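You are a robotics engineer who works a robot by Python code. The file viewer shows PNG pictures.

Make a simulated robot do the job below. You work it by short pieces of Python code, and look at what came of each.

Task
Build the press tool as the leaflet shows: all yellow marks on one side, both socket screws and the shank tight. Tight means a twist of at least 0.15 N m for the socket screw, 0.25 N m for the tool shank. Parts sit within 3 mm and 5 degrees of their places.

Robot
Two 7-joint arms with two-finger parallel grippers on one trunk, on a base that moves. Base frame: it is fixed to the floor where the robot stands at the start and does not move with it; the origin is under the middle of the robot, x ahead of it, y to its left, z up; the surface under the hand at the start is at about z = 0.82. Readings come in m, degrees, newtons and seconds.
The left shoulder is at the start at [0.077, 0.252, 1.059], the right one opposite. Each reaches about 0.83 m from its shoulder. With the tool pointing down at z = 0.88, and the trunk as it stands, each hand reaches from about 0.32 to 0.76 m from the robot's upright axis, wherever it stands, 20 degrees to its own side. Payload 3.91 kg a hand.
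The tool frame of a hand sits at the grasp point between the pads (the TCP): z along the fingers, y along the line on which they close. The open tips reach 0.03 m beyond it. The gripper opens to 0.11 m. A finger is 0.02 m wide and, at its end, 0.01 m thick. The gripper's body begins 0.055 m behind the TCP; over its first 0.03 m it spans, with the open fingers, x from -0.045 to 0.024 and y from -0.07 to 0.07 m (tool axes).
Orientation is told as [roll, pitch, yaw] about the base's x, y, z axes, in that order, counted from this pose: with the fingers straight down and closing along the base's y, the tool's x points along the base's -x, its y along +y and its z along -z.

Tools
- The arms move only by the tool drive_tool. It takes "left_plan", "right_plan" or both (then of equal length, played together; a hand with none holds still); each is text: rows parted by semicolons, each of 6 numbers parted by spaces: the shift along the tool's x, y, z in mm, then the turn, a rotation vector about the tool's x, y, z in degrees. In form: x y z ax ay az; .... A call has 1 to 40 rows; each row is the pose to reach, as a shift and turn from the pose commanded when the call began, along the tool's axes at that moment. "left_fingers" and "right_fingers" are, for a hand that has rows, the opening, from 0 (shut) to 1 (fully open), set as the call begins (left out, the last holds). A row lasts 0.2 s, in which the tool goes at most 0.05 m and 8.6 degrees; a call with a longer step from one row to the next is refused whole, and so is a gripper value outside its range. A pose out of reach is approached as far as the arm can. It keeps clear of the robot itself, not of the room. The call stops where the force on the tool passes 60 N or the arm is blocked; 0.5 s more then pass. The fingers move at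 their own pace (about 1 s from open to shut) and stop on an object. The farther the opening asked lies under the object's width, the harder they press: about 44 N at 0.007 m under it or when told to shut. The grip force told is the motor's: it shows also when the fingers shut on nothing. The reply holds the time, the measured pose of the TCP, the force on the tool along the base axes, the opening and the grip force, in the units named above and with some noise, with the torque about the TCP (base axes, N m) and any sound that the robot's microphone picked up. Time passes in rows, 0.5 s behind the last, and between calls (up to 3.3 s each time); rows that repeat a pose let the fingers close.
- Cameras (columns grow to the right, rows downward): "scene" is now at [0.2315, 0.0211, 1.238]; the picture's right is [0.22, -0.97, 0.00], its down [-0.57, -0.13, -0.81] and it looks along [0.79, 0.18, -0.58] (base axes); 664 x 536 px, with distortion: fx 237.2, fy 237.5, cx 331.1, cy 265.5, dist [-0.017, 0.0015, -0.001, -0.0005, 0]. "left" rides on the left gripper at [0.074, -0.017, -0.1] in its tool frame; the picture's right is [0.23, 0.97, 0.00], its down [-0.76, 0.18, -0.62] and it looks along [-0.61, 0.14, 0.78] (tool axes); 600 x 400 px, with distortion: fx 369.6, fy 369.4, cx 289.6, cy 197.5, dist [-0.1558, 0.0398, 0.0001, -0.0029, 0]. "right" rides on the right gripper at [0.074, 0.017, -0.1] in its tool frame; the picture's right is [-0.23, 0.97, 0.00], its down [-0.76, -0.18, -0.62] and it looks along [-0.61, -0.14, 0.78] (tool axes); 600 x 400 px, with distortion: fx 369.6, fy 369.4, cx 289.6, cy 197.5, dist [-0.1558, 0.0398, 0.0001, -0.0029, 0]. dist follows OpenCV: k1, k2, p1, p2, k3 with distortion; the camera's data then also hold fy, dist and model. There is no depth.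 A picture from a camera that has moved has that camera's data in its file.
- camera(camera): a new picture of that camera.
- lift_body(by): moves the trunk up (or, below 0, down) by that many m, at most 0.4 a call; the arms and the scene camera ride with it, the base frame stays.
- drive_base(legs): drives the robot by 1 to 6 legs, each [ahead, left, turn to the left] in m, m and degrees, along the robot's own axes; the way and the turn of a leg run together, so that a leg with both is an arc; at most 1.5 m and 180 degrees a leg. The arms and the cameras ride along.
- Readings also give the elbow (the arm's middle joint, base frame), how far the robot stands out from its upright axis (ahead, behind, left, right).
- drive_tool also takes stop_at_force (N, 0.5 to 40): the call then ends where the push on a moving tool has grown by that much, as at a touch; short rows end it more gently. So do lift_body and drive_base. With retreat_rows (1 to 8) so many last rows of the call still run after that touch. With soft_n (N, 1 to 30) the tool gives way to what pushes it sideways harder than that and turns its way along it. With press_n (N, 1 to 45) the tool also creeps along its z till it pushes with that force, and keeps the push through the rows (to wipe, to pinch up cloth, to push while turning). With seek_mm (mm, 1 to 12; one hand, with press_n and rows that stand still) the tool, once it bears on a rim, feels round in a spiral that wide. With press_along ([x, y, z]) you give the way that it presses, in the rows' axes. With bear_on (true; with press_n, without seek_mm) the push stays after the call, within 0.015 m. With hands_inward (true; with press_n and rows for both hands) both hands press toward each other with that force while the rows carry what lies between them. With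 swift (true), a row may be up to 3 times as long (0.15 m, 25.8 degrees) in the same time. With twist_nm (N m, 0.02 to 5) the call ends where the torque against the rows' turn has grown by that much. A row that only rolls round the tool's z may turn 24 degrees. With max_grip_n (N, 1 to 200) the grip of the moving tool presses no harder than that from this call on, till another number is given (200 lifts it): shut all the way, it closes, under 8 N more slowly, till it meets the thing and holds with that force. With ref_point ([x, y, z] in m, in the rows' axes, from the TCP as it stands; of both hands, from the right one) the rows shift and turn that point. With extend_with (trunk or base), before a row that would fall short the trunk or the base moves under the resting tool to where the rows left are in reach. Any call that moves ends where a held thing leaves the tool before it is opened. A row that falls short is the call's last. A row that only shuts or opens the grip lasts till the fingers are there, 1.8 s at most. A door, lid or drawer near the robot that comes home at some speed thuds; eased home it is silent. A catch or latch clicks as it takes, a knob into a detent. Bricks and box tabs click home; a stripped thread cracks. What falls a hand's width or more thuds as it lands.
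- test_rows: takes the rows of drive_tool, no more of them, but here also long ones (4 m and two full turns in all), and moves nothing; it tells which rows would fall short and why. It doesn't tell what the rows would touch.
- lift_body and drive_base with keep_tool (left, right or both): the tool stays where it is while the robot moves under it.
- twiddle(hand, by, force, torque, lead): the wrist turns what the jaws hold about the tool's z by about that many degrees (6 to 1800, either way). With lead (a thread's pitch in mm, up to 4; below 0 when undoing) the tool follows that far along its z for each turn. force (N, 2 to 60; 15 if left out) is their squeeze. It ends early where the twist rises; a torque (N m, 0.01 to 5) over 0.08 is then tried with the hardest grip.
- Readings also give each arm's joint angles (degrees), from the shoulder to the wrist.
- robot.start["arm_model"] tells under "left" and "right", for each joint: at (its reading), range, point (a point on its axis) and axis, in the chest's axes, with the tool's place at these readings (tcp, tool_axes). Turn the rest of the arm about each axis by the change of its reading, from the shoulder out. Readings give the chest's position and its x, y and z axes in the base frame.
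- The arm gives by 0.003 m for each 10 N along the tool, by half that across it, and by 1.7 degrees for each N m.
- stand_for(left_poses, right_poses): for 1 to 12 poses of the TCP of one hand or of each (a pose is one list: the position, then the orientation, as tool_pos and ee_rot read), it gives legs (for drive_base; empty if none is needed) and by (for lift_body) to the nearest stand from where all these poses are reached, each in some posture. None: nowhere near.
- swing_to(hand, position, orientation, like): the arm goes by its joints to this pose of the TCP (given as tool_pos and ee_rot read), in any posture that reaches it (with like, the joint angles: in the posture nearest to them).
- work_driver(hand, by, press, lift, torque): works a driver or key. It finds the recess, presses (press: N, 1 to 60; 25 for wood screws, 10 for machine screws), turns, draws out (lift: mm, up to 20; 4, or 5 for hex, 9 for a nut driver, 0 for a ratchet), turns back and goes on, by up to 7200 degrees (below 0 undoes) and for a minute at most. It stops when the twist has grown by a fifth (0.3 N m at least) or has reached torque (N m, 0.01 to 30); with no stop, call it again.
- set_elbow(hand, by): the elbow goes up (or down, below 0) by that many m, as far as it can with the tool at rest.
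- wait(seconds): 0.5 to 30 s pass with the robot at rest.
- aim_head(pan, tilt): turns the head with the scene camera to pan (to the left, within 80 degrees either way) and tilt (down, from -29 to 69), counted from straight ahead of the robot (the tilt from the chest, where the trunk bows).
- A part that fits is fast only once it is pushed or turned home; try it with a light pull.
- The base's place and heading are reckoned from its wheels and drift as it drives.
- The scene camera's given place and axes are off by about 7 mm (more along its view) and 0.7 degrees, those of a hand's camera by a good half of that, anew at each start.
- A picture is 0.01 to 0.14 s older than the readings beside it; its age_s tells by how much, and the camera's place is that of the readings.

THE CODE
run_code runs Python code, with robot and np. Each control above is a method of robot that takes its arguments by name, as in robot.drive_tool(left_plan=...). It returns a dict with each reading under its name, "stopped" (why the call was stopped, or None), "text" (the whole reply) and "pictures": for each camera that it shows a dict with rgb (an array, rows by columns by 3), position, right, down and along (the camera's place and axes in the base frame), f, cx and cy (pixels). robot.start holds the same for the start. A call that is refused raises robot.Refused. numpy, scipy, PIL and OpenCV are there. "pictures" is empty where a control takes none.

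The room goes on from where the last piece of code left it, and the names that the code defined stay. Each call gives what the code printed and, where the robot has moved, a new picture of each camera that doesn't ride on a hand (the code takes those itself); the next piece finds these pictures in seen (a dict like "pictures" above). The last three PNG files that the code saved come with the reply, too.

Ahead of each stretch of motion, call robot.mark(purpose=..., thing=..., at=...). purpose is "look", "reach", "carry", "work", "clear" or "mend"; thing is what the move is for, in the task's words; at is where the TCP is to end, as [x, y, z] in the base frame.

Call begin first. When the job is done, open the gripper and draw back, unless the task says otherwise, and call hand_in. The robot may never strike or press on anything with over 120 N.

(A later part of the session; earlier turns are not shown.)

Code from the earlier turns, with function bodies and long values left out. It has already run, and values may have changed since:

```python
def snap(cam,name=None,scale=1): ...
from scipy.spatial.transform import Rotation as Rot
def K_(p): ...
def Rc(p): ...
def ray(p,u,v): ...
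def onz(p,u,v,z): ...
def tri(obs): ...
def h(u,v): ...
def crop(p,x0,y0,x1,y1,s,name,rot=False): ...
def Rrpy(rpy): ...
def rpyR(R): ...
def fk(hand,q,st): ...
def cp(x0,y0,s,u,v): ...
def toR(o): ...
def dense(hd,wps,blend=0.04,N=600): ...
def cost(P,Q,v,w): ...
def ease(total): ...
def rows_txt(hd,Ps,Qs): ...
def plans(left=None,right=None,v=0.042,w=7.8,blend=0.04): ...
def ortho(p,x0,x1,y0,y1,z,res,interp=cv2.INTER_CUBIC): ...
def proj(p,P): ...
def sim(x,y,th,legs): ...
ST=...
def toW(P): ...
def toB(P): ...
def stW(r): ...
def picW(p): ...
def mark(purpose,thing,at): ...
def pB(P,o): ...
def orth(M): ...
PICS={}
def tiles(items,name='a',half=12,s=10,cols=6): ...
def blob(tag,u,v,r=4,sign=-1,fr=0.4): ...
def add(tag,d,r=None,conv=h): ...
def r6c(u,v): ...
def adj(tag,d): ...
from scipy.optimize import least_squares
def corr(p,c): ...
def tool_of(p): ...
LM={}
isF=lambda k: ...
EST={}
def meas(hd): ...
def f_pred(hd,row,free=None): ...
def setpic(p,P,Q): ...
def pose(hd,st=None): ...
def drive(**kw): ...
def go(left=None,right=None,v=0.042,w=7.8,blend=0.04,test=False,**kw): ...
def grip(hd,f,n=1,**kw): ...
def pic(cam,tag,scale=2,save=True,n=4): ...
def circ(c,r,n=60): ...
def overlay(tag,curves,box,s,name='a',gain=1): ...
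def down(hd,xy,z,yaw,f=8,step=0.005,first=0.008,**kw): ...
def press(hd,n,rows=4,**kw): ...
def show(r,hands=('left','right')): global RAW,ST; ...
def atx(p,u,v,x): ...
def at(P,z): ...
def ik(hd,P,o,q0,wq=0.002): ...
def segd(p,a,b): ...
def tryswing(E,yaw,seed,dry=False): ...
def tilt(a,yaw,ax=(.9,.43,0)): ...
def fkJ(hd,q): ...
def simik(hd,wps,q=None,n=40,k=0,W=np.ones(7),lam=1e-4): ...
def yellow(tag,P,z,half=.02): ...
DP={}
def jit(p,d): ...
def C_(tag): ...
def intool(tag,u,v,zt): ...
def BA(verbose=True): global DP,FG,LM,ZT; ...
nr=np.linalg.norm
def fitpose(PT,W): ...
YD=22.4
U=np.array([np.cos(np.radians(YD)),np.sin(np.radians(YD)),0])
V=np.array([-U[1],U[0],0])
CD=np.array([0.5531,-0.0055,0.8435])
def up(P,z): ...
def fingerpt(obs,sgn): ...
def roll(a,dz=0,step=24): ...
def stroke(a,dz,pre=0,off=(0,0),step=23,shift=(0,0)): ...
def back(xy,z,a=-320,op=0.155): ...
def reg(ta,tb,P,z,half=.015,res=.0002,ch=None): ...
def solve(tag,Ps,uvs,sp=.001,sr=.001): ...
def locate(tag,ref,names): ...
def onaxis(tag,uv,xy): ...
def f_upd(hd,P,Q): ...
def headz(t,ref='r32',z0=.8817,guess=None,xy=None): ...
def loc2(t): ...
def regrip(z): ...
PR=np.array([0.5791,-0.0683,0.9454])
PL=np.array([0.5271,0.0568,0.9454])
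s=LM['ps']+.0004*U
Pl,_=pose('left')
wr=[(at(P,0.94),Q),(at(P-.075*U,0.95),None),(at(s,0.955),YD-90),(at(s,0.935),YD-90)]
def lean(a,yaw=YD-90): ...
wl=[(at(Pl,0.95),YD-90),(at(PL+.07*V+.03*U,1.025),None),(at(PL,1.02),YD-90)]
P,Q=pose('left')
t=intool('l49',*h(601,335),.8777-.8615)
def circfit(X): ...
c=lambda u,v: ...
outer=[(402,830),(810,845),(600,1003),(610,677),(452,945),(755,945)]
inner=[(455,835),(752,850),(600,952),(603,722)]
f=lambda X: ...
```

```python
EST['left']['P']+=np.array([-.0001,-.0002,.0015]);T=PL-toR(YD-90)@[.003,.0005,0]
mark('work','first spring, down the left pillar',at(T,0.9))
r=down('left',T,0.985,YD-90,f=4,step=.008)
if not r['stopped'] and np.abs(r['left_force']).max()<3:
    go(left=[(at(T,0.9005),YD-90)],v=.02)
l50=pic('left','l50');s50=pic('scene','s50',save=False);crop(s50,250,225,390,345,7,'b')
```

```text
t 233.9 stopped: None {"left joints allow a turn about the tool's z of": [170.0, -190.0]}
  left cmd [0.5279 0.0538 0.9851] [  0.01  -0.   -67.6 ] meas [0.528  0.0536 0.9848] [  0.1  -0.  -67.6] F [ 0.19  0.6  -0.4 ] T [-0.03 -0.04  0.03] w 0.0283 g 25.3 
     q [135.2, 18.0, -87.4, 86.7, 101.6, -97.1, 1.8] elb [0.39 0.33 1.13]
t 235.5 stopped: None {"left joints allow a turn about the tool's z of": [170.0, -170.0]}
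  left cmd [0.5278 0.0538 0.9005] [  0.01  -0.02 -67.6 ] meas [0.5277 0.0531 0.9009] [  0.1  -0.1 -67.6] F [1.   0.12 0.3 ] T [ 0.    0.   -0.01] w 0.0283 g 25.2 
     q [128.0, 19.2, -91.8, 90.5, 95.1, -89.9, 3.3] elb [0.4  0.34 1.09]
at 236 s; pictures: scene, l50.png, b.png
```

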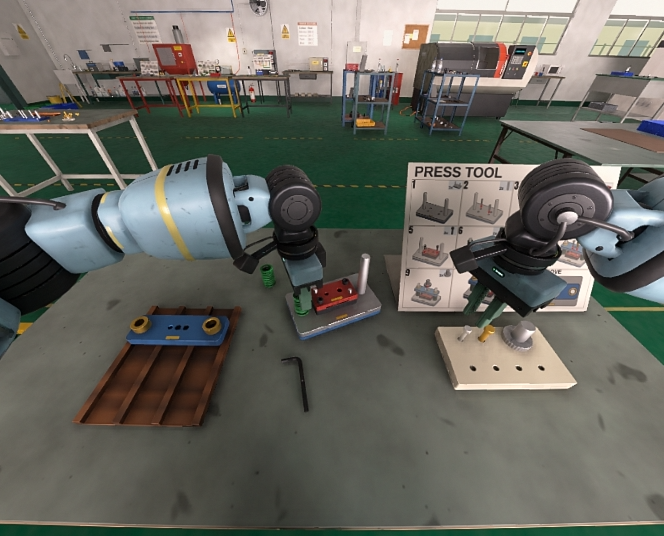

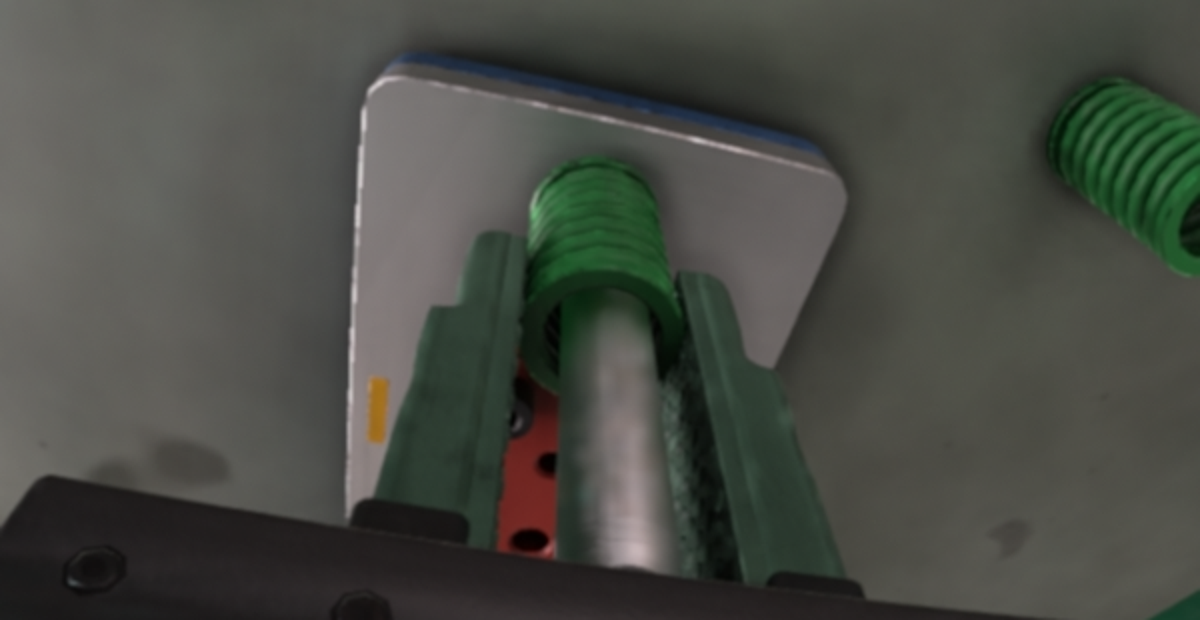

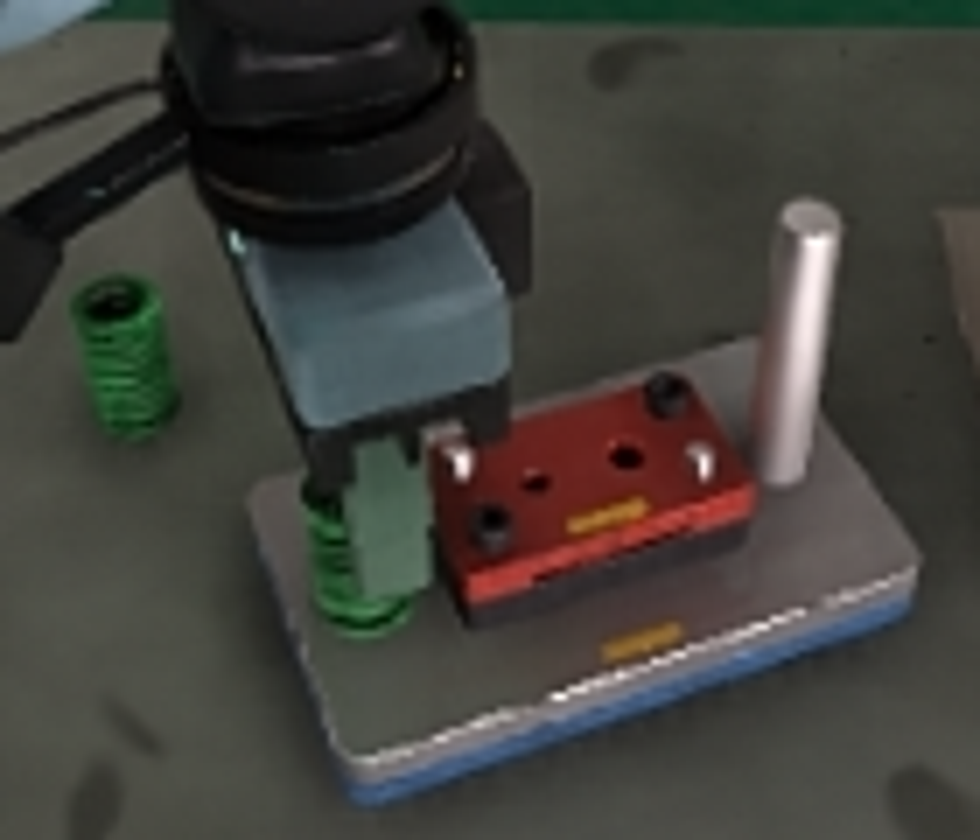

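```python
P,Q=pose('left');mark('clear','first spring',at(P+.05*V,0.935))
grip('left',0.45);assert ST['left_grip_width']>0.045
S2=np.array([0.6243,0.1484,0.868]);QL=lean(-10);G=up(S2,0.859)-QL@[0,.0005,.019]
mark('reach','second spring',G)
wl=[(at(P+.005*V,0.925),None),(at(P+.06*V,0.93),None),(at(G,0.93),QL),(G,QL)]
t=robot.test_rows(**plans(left=wl,blend=.025))['text'];assert t.startswith('every'),t
go(left=wl,blend=.025,v=.035)
l51=pic('left','l51');s51=pic('scene','s51',save=False)
overlay('l51',[circ(S2,.0143),circ(S2,.0102),circ(up(S2,ZT),.0143)],(240,60,360,220),6,gain=1.5)
```

```text
t 236.3 stopped: None {'left_mean force': array([-0.22,  0.12,  0.  ]), "left joints allow a turn about the tool's z of": [170.0, -170.0]}
  left cmd [0.5277 0.0541 0.9004] [  0.02  -0.02 -67.6 ] meas [0.5281 0.0547 0.8998] [  0.1  -0.  -67.7] F [0.39 0.21 0.7 ] T [-0.02 -0.   -0.02] w 0.0487 g 0.0 
     q [128.0, 19.1, -91.8, 90.3, 95.1, -89.9, 3.1] elb [0.4  0.34 1.09]
t 238.5 stopped: None {"left joints allow a turn about the tool's z of": [150.0, -190.0]}
  left cmd [0.6229 0.151  0.8777] [  0.    -9.99 -67.62] meas [0.6231 0.1507 0.8773] [  0.   -9.9 -67.8] F [ 0.9  -0.08  0.1 ] T [-0.01 -0.    0.01] w 0.0487 g 0.1 
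     q [123.3, 28.8, -89.6, 76.7, 93.8, -81.5, -20.4] elb [0.38 0.39 1.06]
at 239 s; pictures: scene, l51.png, a.png
```

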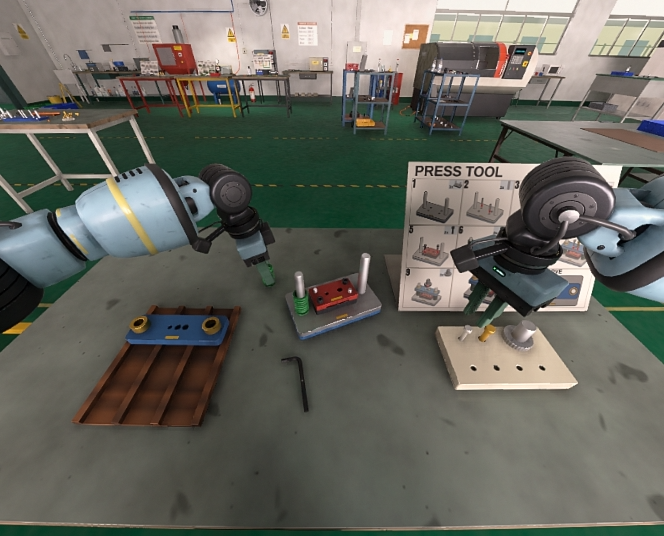

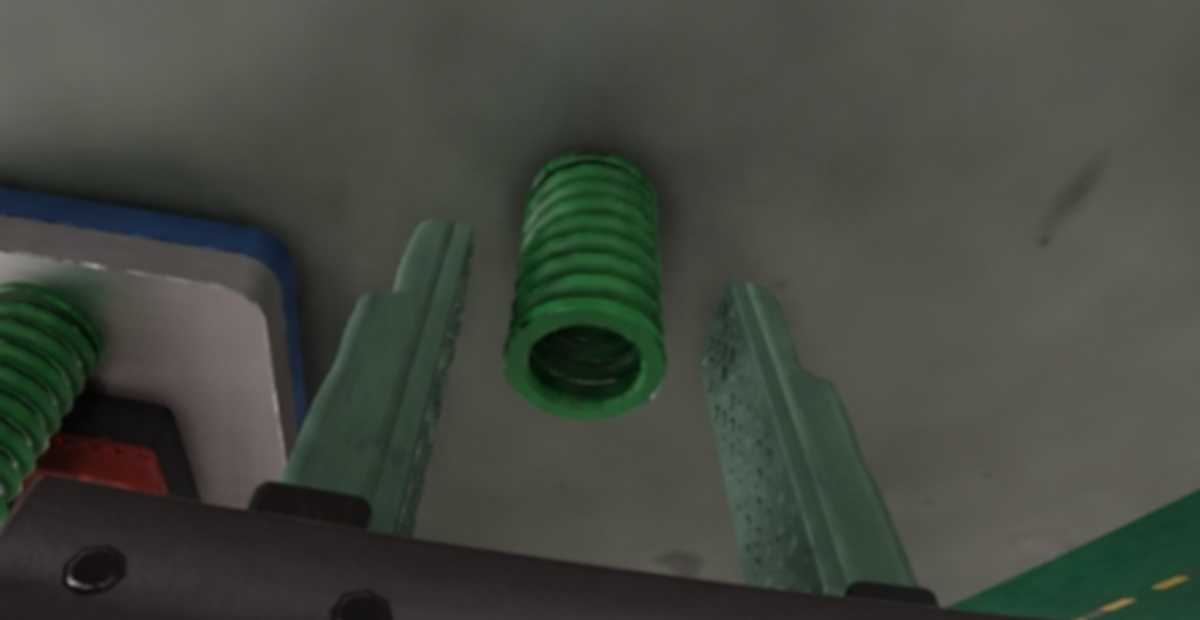

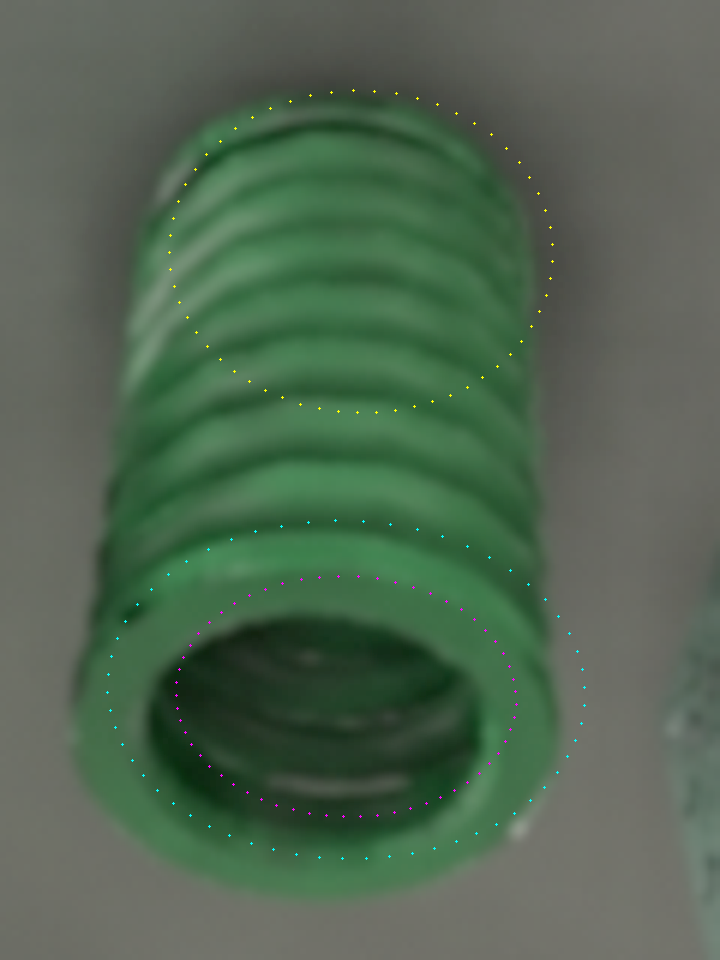

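```python
c=lambda u,v:cp(240,60,6,u,v)
def fitspring(tag,top,inner,bot,zb):
    q=C_(tag)
    f=lambda x:np.r_[[nr(onz(q,*c(*p),x[3])[:2]-x[:2])-x[2] for p in top],[nr(onz(q,*c(*p),x[3])[:2]-x[:2])-x[4] for p in inner],[nr(onz(q,*c(*p),zb)[:2]-x[:2])-x[2] for p in bot]]*1e3
    P=tool_of(PICS[tag])[0];s=least_squares(f,[P[0],P[1],.0143,zb+.05,.01],x_scale=.001);print(s.x,s.fun.round(2));return s.x
x=fitspring('l51',[(74,735),(559,735),(315,900),(320,565),(140,850),(490,853)],[(148,730),(485,735),(315,856),(320,614)],[(335,97),(205,148),(470,145)],ZT)
P,Q=pose('left');d=Q.T@(up(x[:2],.859)-P);print(d*1e3)
drive(left_plan='0 %.2f 0 0 0 0; 0 %.2f 0 0 0 0; 0 %.2f 0 0 0 0'%((d[1]*1e3-.5,)*3),left_fingers=0.215)
l52=pic('left','l52',save=False);S2=up(x[:2],x[3])
overlay('l52',[circ(S2,x[2]),circ(S2,x[4]),circ(up(S2,ZT),x[2])],(240,60,360,220),6,gain=1.5)
```

```text
[0.6235 0.1466 0.0145 0.8707 0.0102] [-0.04 -0.03 -0.01 -0.19  0.44 -0.05 -0.21 -0.12 -0.09  0.41  0.2  -0.36  0.04]
[-0.9619 -1.1049 19.1521]
t 239.6 stopped: None {'left_mean force': array([ 0.11,  0.  , -0.07]), "left joints allow a turn about the tool's z of": [150.0, -190.0]}
  left cmd [0.6212 0.1505 0.8777] [  0.01  -9.97 -67.64] meas [0.621  0.1507 0.8775] [  0.   -9.8 -67.8] F [-0.6   0.09 -1.2 ] T [-0.    0.01 -0.01] w 0.0281 g 25.8 
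     q [123.3, 29.0, -89.6, 77.4, 93.7, -81.5, -19.9] elb [0.38 0.39 1.06]
at 240 s; pictures: scene, a.png
```

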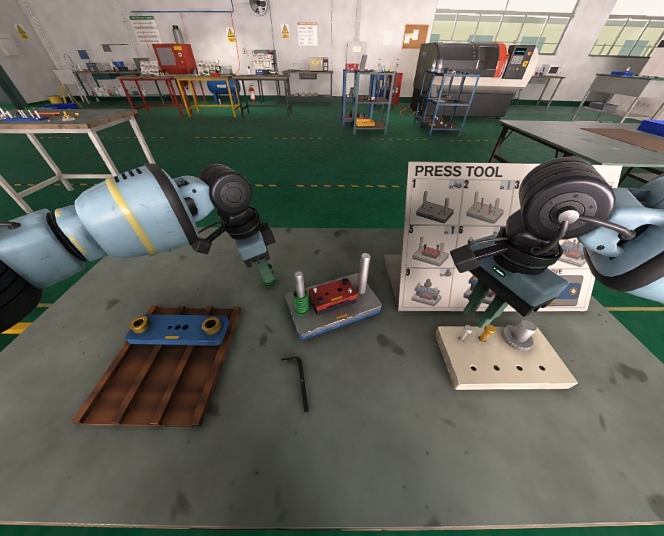

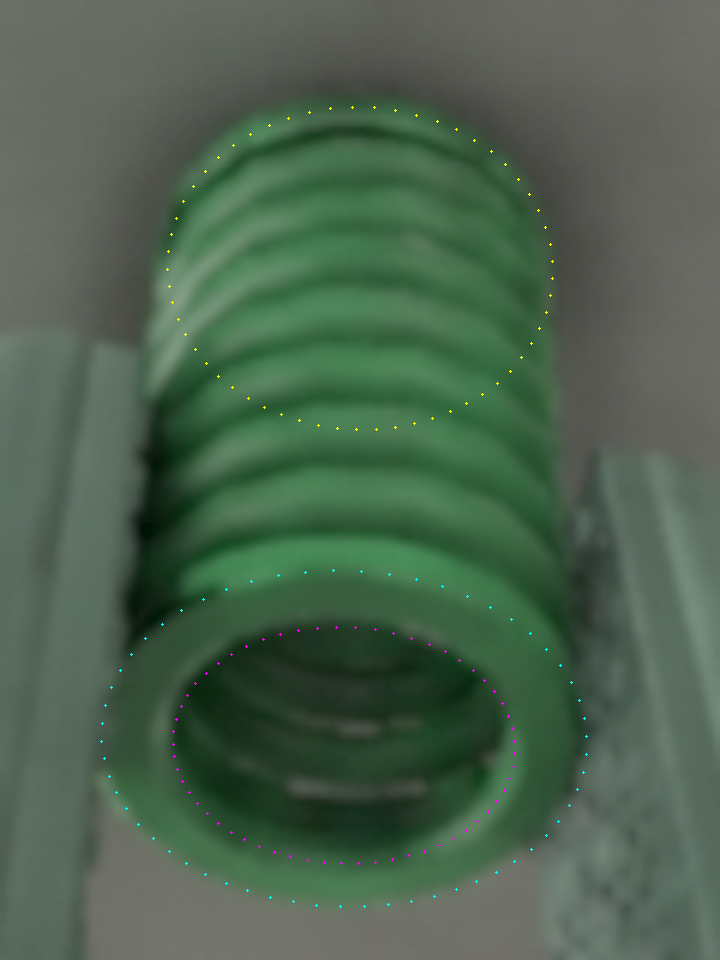

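```python
P,Q=pose('left');OFF=S2-P-.0002*U;T=PR-OFF;QL=Q
wl=[(at(P,0.94),QL),(at(T+.05*U+.07*V,1.02),None),(at(T,1.018),QL)]
t=robot.test_rows(**plans(left=wl+[(at(T,.9),QL)],blend=.03))['text'];assert t.startswith('every'),t
mark('carry','second spring, onto the right pillar',at(T,0.9))
go(left=wl,blend=.03,v=.04)
l53=pic('left','l53');s53=pic('scene','s53',save=False)
P,Q=pose('left')
overlay('l53',[circ(up(PR,.8435),.0092),circ(LM['qPR'],.0062),circ(LM['dFR'],.003),circ(up(LM['sB'],.8768),.0062),circ(LM['hY'],.0005),circ(LM['qY'],.0005),circ(P+OFF,.0145)],(180,0,380,220),5,gain=1.5)
overlay('s53',[circ(PR,.007,20),circ(P+OFF-[0,0,.0494],.0145,30)],(330,210,400,300),10,name='b')
```

```text
t 242.0 stopped: None {"left joints allow a turn about the tool's z of": [160.0, -180.0]}
  left cmd [ 0.5772 -0.0643  1.0181] [  0.02  -9.95 -67.66] meas [ 0.5776 -0.0637  1.0187] [  0.1  -9.8 -67.8] F [-0.5   0.19 -0.7 ] T [-0.    0.02  0.01] w 0.0281 g 25.6 
     q [136.0, -1.2, -83.6, 59.5, 99.6, -92.1, -5.5] elb [0.4  0.22 1.14]
at 242 s; pictures: scene, l53.png, a.png, b.png
```

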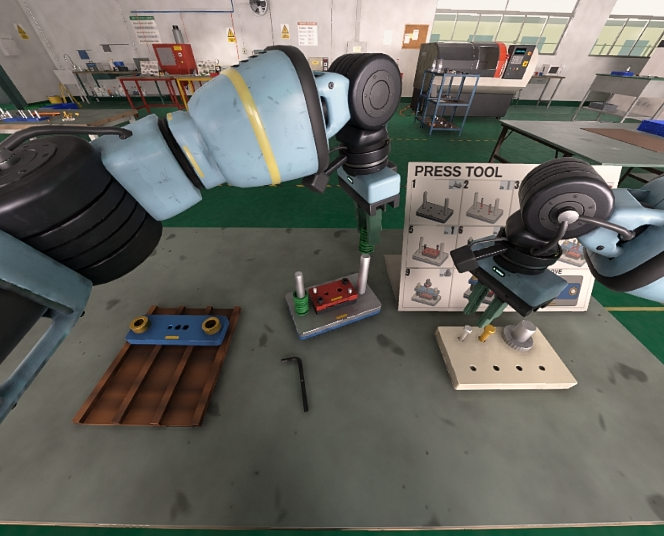

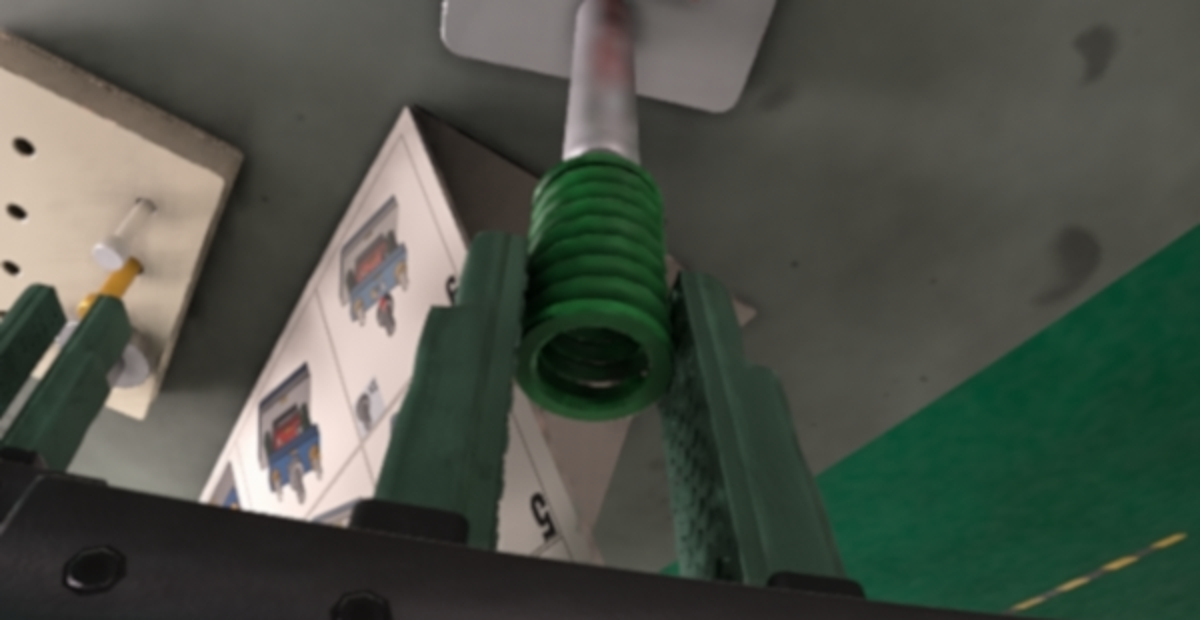

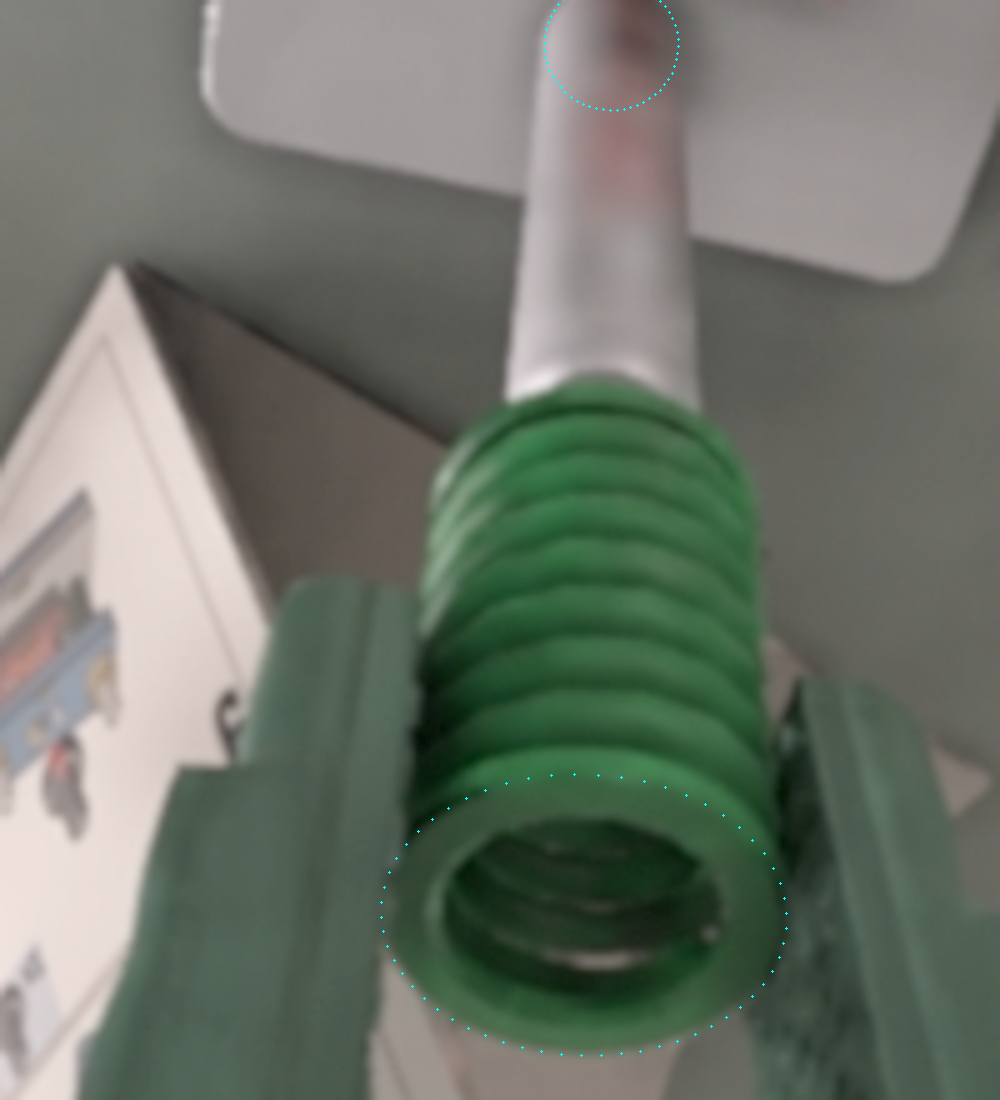

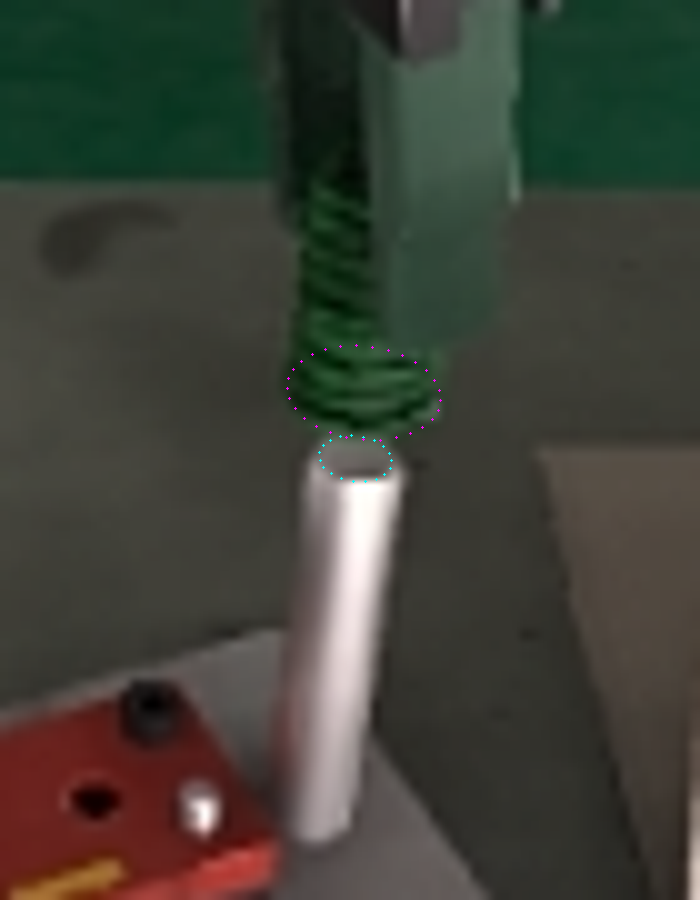

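```python
c=lambda u,v:cp(180,0,5,u,v)
m=(onz(C_('l53'),*c(507,392),.941)+onz(C_('l53'),*c(700,402),.941))/2;du=(m-PR)@U;print(du)
T=PR-OFF+np.clip(du,-.001,.001)*U
mark('work','second spring, down the right pillar',at(T,0.9))
r=down('left',T,0.98,QL,f=4,step=.008)
if not r['stopped'] and np.abs(r['left_force']).max()<3:
    go(left=[(at(T,0.9005),QL)],v=.016)
l54=pic('left','l54');s54=pic('scene','s54',save=False);crop(s54,260,215,400,345,7,'b')
```

```text
9.618776261991468e-05
t 243.7 stopped: stopped in row 4 (left hand): the force on the tool changed by as much as was asked; the commanded pose now lies on the row's line, as far along as the tool got {"left joints allow a turn about the tool's z of": [160.0, -180.0]}
  left cmd [ 0.5776 -0.0645  0.9982] [  0.04 -10.03 -67.66] meas [ 0.5783 -0.0643  0.9985] [  0.1 -10.2 -67.7] F [ 0.85 -2.18  0.3 ] T [-0.06 -0.09 -0.02] w 0.0281 g 25.8 
     q [134.4, -0.3, -85.0, 61.9, 98.8, -89.6, -4.5] elb [0.4  0.22 1.13]
at 244 s; pictures: scene, l54.png, b.png
```

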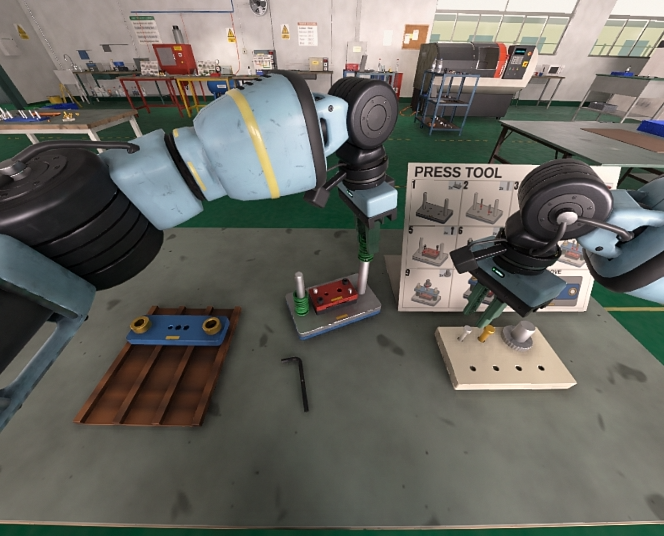

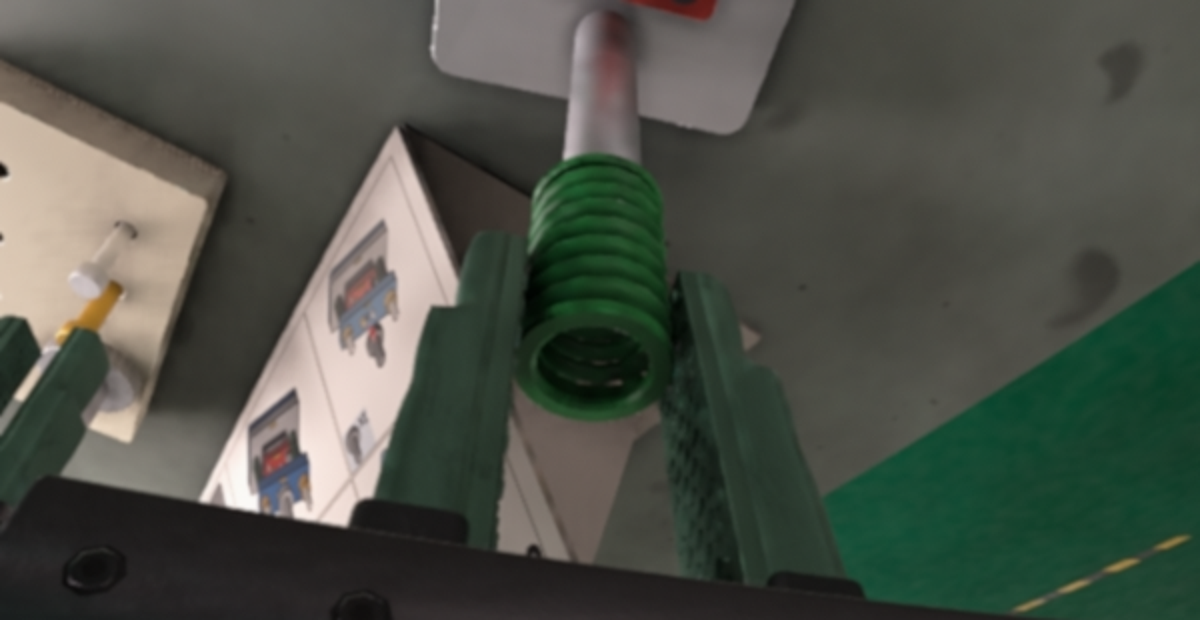

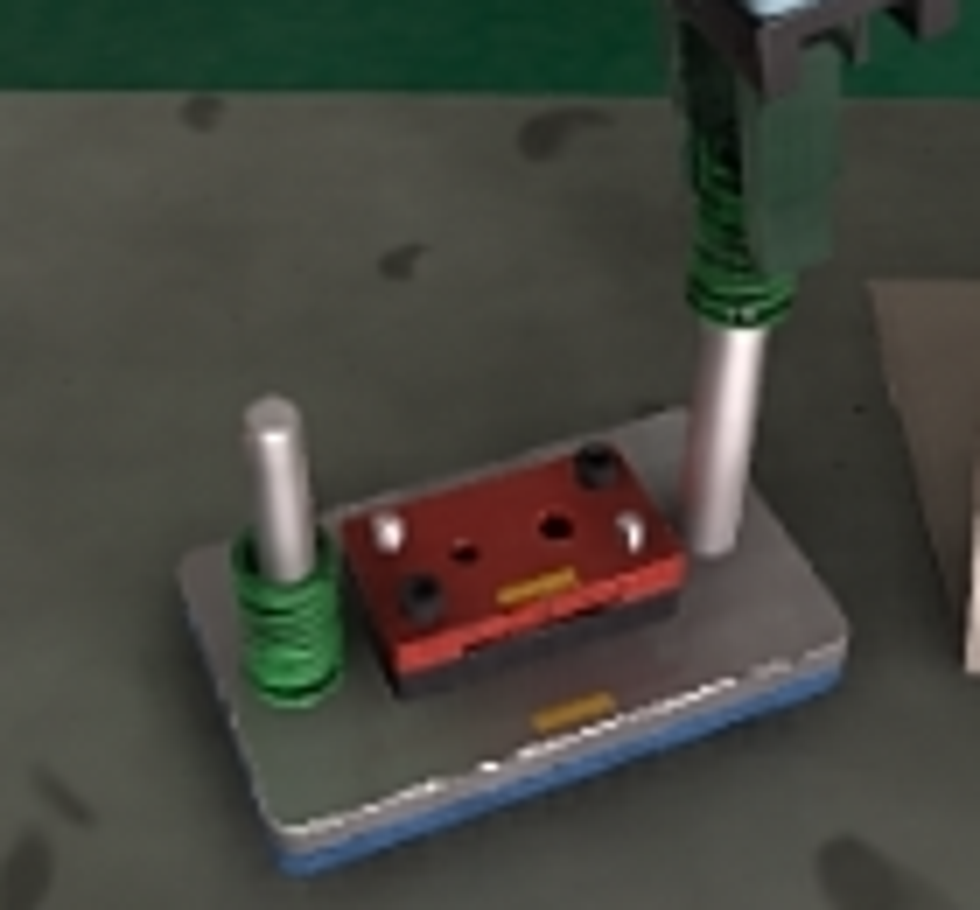

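```python
P,Q=pose('left');T=P-.0011*V
r=down('left',T,0.9008,Q,f=5,step=.006,first=.002)
l55=pic('left','l55');s55=pic('scene','s55',save=False);crop(s55,260,215,400,345,7,'b')
```

```text
t 248.0 stopped: None {"left joints allow a turn about the tool's z of": [170.0, -170.0]}
  left cmd [ 0.578  -0.0655  0.9008] [  0.04 -10.03 -67.66] meas [ 0.5786 -0.0661  0.9012] [  0.2 -10.  -67.8] F [ 3.12 -0.62 -0.1 ] T [-0.03 -0.06 -0.02] w 0.0281 g 25.5 
     q [125.7, 1.3, -89.7, 66.8, 93.1, -81.4, -2.5] elb [0.41 0.23 1.08]
at 248 s; pictures: scene, l55.png, b.png
```

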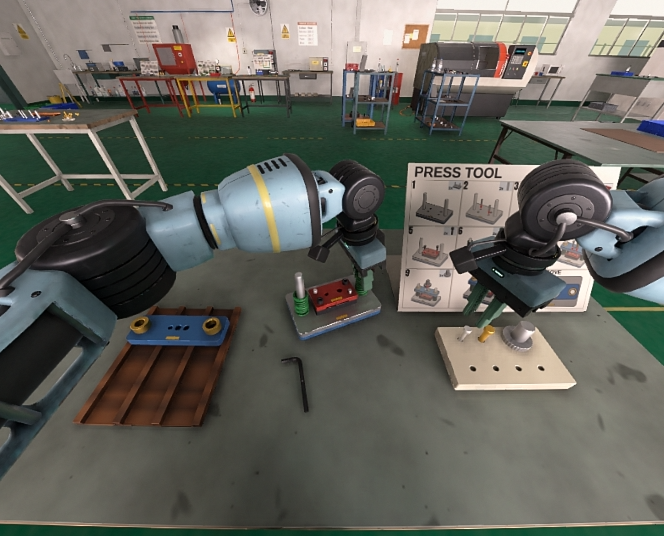

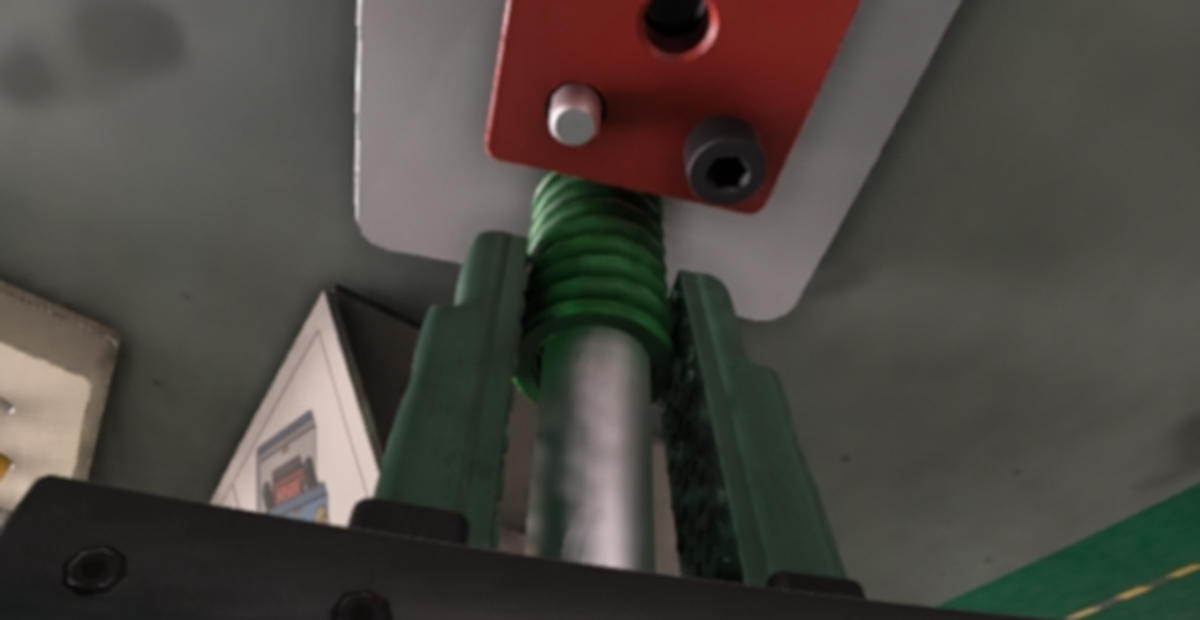

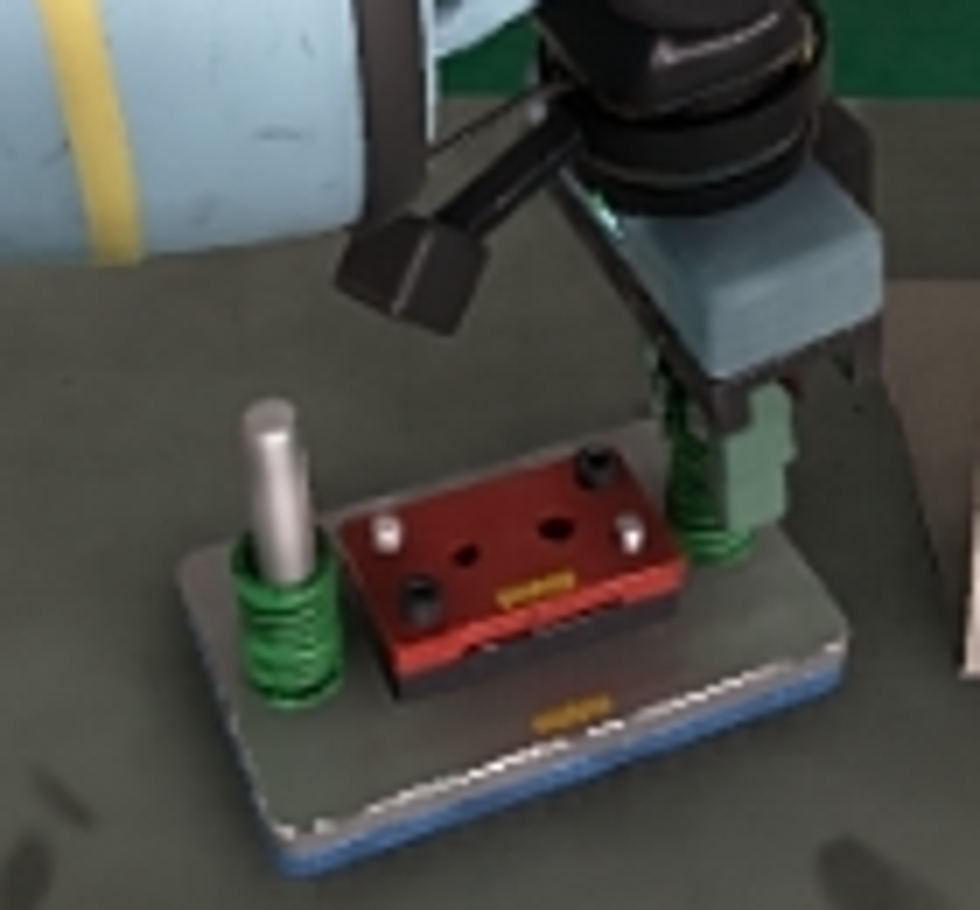

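```python
P,Q=pose('left');mark('clear','second spring',at(P+.05*V,0.96))
grip('left',0.72);assert ST['left_grip_width']>0.07
EST['left']['vP']+=.0005**2
BU=(LM['BuL']+LM['BuR'])/2;mark('reach','blue top plate',at(BU,0.864))
wl=[(at(P+.01*V,0.95),None),(at(CD+.11*V,0.96),YD-90),(at(BU,0.93),-90),(at(BU,0.864),-90)]
t=robot.test_rows(**plans(left=wl+[(at(BU,0.95),-90),(at(CD+.08*V-.02*U,1.0),YD-90),(at(CD,1.0),YD-90),(at(CD,.92),YD-90)],blend=.03))['text'];assert t.startswith('every'),t
go(left=wl,blend=.03)
l56=pic('left','l56');s56=pic('scene','s56',save=False);crop(s56,270,235,390,350,7,'b')
overlay('l56',[circ(LM['BuR'],.0105),circ(LM['BuL'],.009),circ(LM['uL'],.0047),circ(LM['uM'],.006),circ(LM['uR'],.006)],(210,0,430,290),4,gain=1.3)
```

```text
t 248.8 stopped: None {'left_mean force': array([ 1.05, -0.18,  0.19]), "left joints allow a turn about the tool's z of": [170.0, -170.0]}
  left cmd [ 0.578  -0.0653  0.9006] [  0.06 -10.04 -67.66] meas [ 0.5779 -0.0656  0.9011] [  0.1 -10.1 -67.7] F [ 0.32 -0.79 -0.6 ] T [-0.02  0.01  0.  ] w 0.0796 g 0.1 
     q [125.7, 1.3, -89.7, 66.7, 93.2, -81.6, -2.5] elb [0.41 0.23 1.08]
t 251.8 stopped: None {"left joints allow a turn about the tool's z of": [130.0, -200.0]}
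  left cmd [0.4765 0.2908 0.8644] [ -0.01  -0.01 -89.96] meas [0.4761 0.2903 0.8647] [ -0.   -0.  -89.9] F [ 0.01 -0.5  -0.1 ] T [-0.01  0.02 -0.01] w 0.0796 g 0.0 
     q [122.9, 58.7, -91.0, 113.3, 90.0, -89.3, -35.6] elb [0.27 0.52 1.06]
at 252 s; pictures: scene, l56.png, b.png, a.png
```

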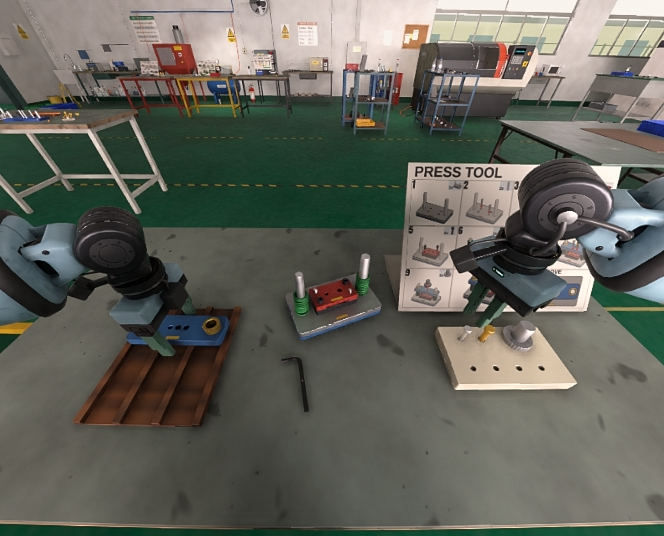

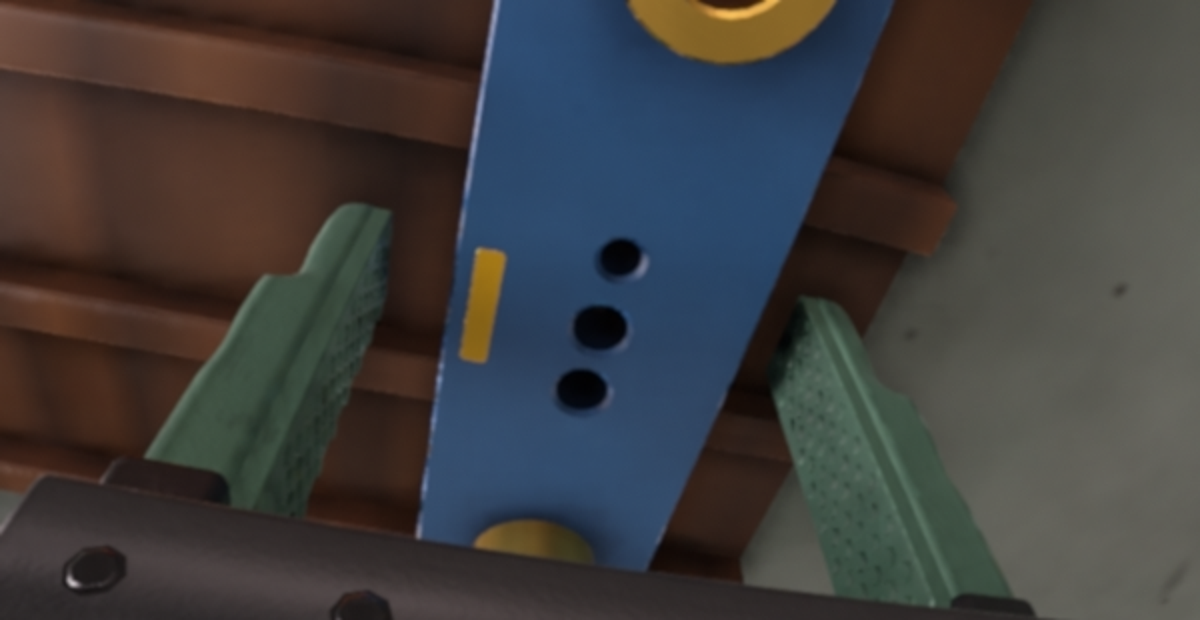

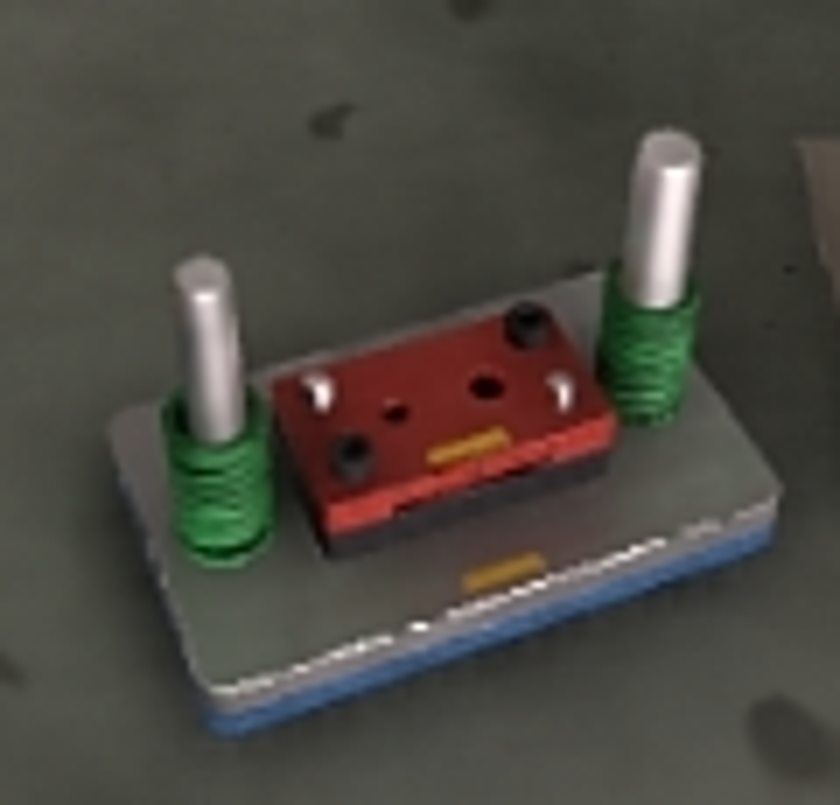

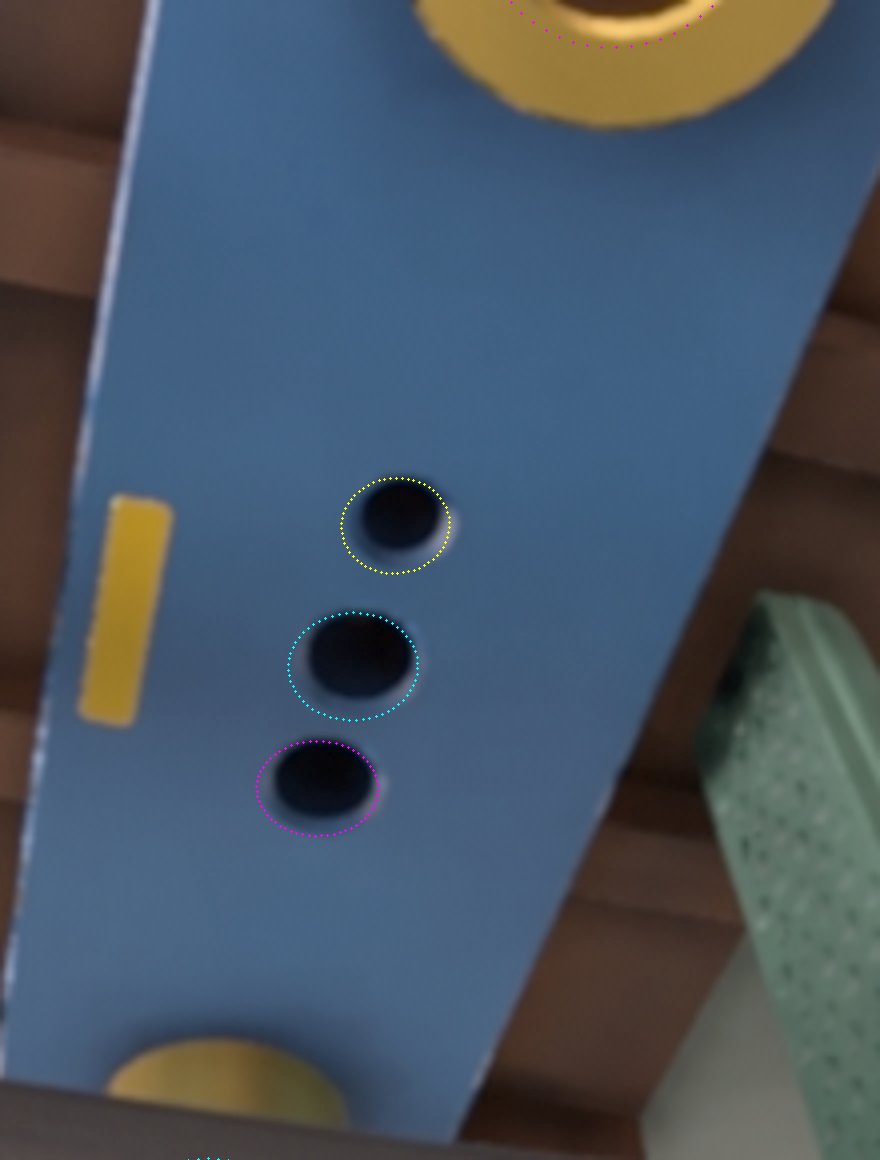

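```python
drive(left_plan='; '.join(['0 0.8 0 0 0 0']*3),left_fingers=0)
assert 0.05<ST['left_grip_width']<0.062 and ST['left_finger_force']>35
l57=pic('left','l57',save=False)
P,Q=pose('left');PC=(PL+PR)/2+.0003*U;YP=np.degrees(np.arctan2(PR[0]-PL[0],PL[1]-PR[1]));print(PC,YP,nr(PL-PR))
T=PC-.0004*U
wl=[(at(P,0.93),-90),(at(CD+.21*V+.03*U,1.003),None),(at(T+.05*V,1.0),YP-90),(at(T,0.996),YP-90)]
t=robot.test_rows(**plans(left=wl,blend=.03))['text'];assert t.startswith('every'),t
mark('carry','blue top plate, onto the pillars',at(T,0.925))
go(left=wl,blend=.03,v=.033)
l58=pic('left','l58');s58=pic('scene','s58',save=False);crop(s58,270,205,400,345,7,'b')
```

```text
t 252.9 stopped: None {'left_mean force': array([ 0.4 , -0.04,  0.47]), "left joints allow a turn about the tool's z of": [130.0, -200.0]}
  left cmd [0.4776 0.2904 0.8647] [ -0.04  -0.04 -89.96] meas [0.4775 0.2893 0.8651] [ -0.1  -0.1 -89.9] F [-1.14  1.47 -0.1 ] T [-0.06 -0.25  0.03] w 0.0562 g 44.0 
     q [123.8, 58.6, -92.4, 113.1, 90.3, -88.5, -35.7] elb [0.27 0.52 1.06]
[ 0.5534 -0.0056  0.9454] 22.57106660118085 0.13547697221299268
t 256.2 stopped: None {"left joints allow a turn about the tool's z of": [170.0, -180.0]}
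  left cmd [ 0.5534 -0.0056  0.9953] [ -0.02   0.04 -67.52] meas [ 0.5534 -0.0053  0.9945] [ -0.1   0.1 -67.7] F [  0.23  -1.19 -11.5 ] T [-0.04 -0.    0.  ] w 0.0562 g 43.9 
     q [136.4, 6.0, -88.5, 70.9, 102.2, -97.3, -2.1] elb [0.4  0.26 1.14]
at 256 s; pictures: scene, l58.png, b.png
```

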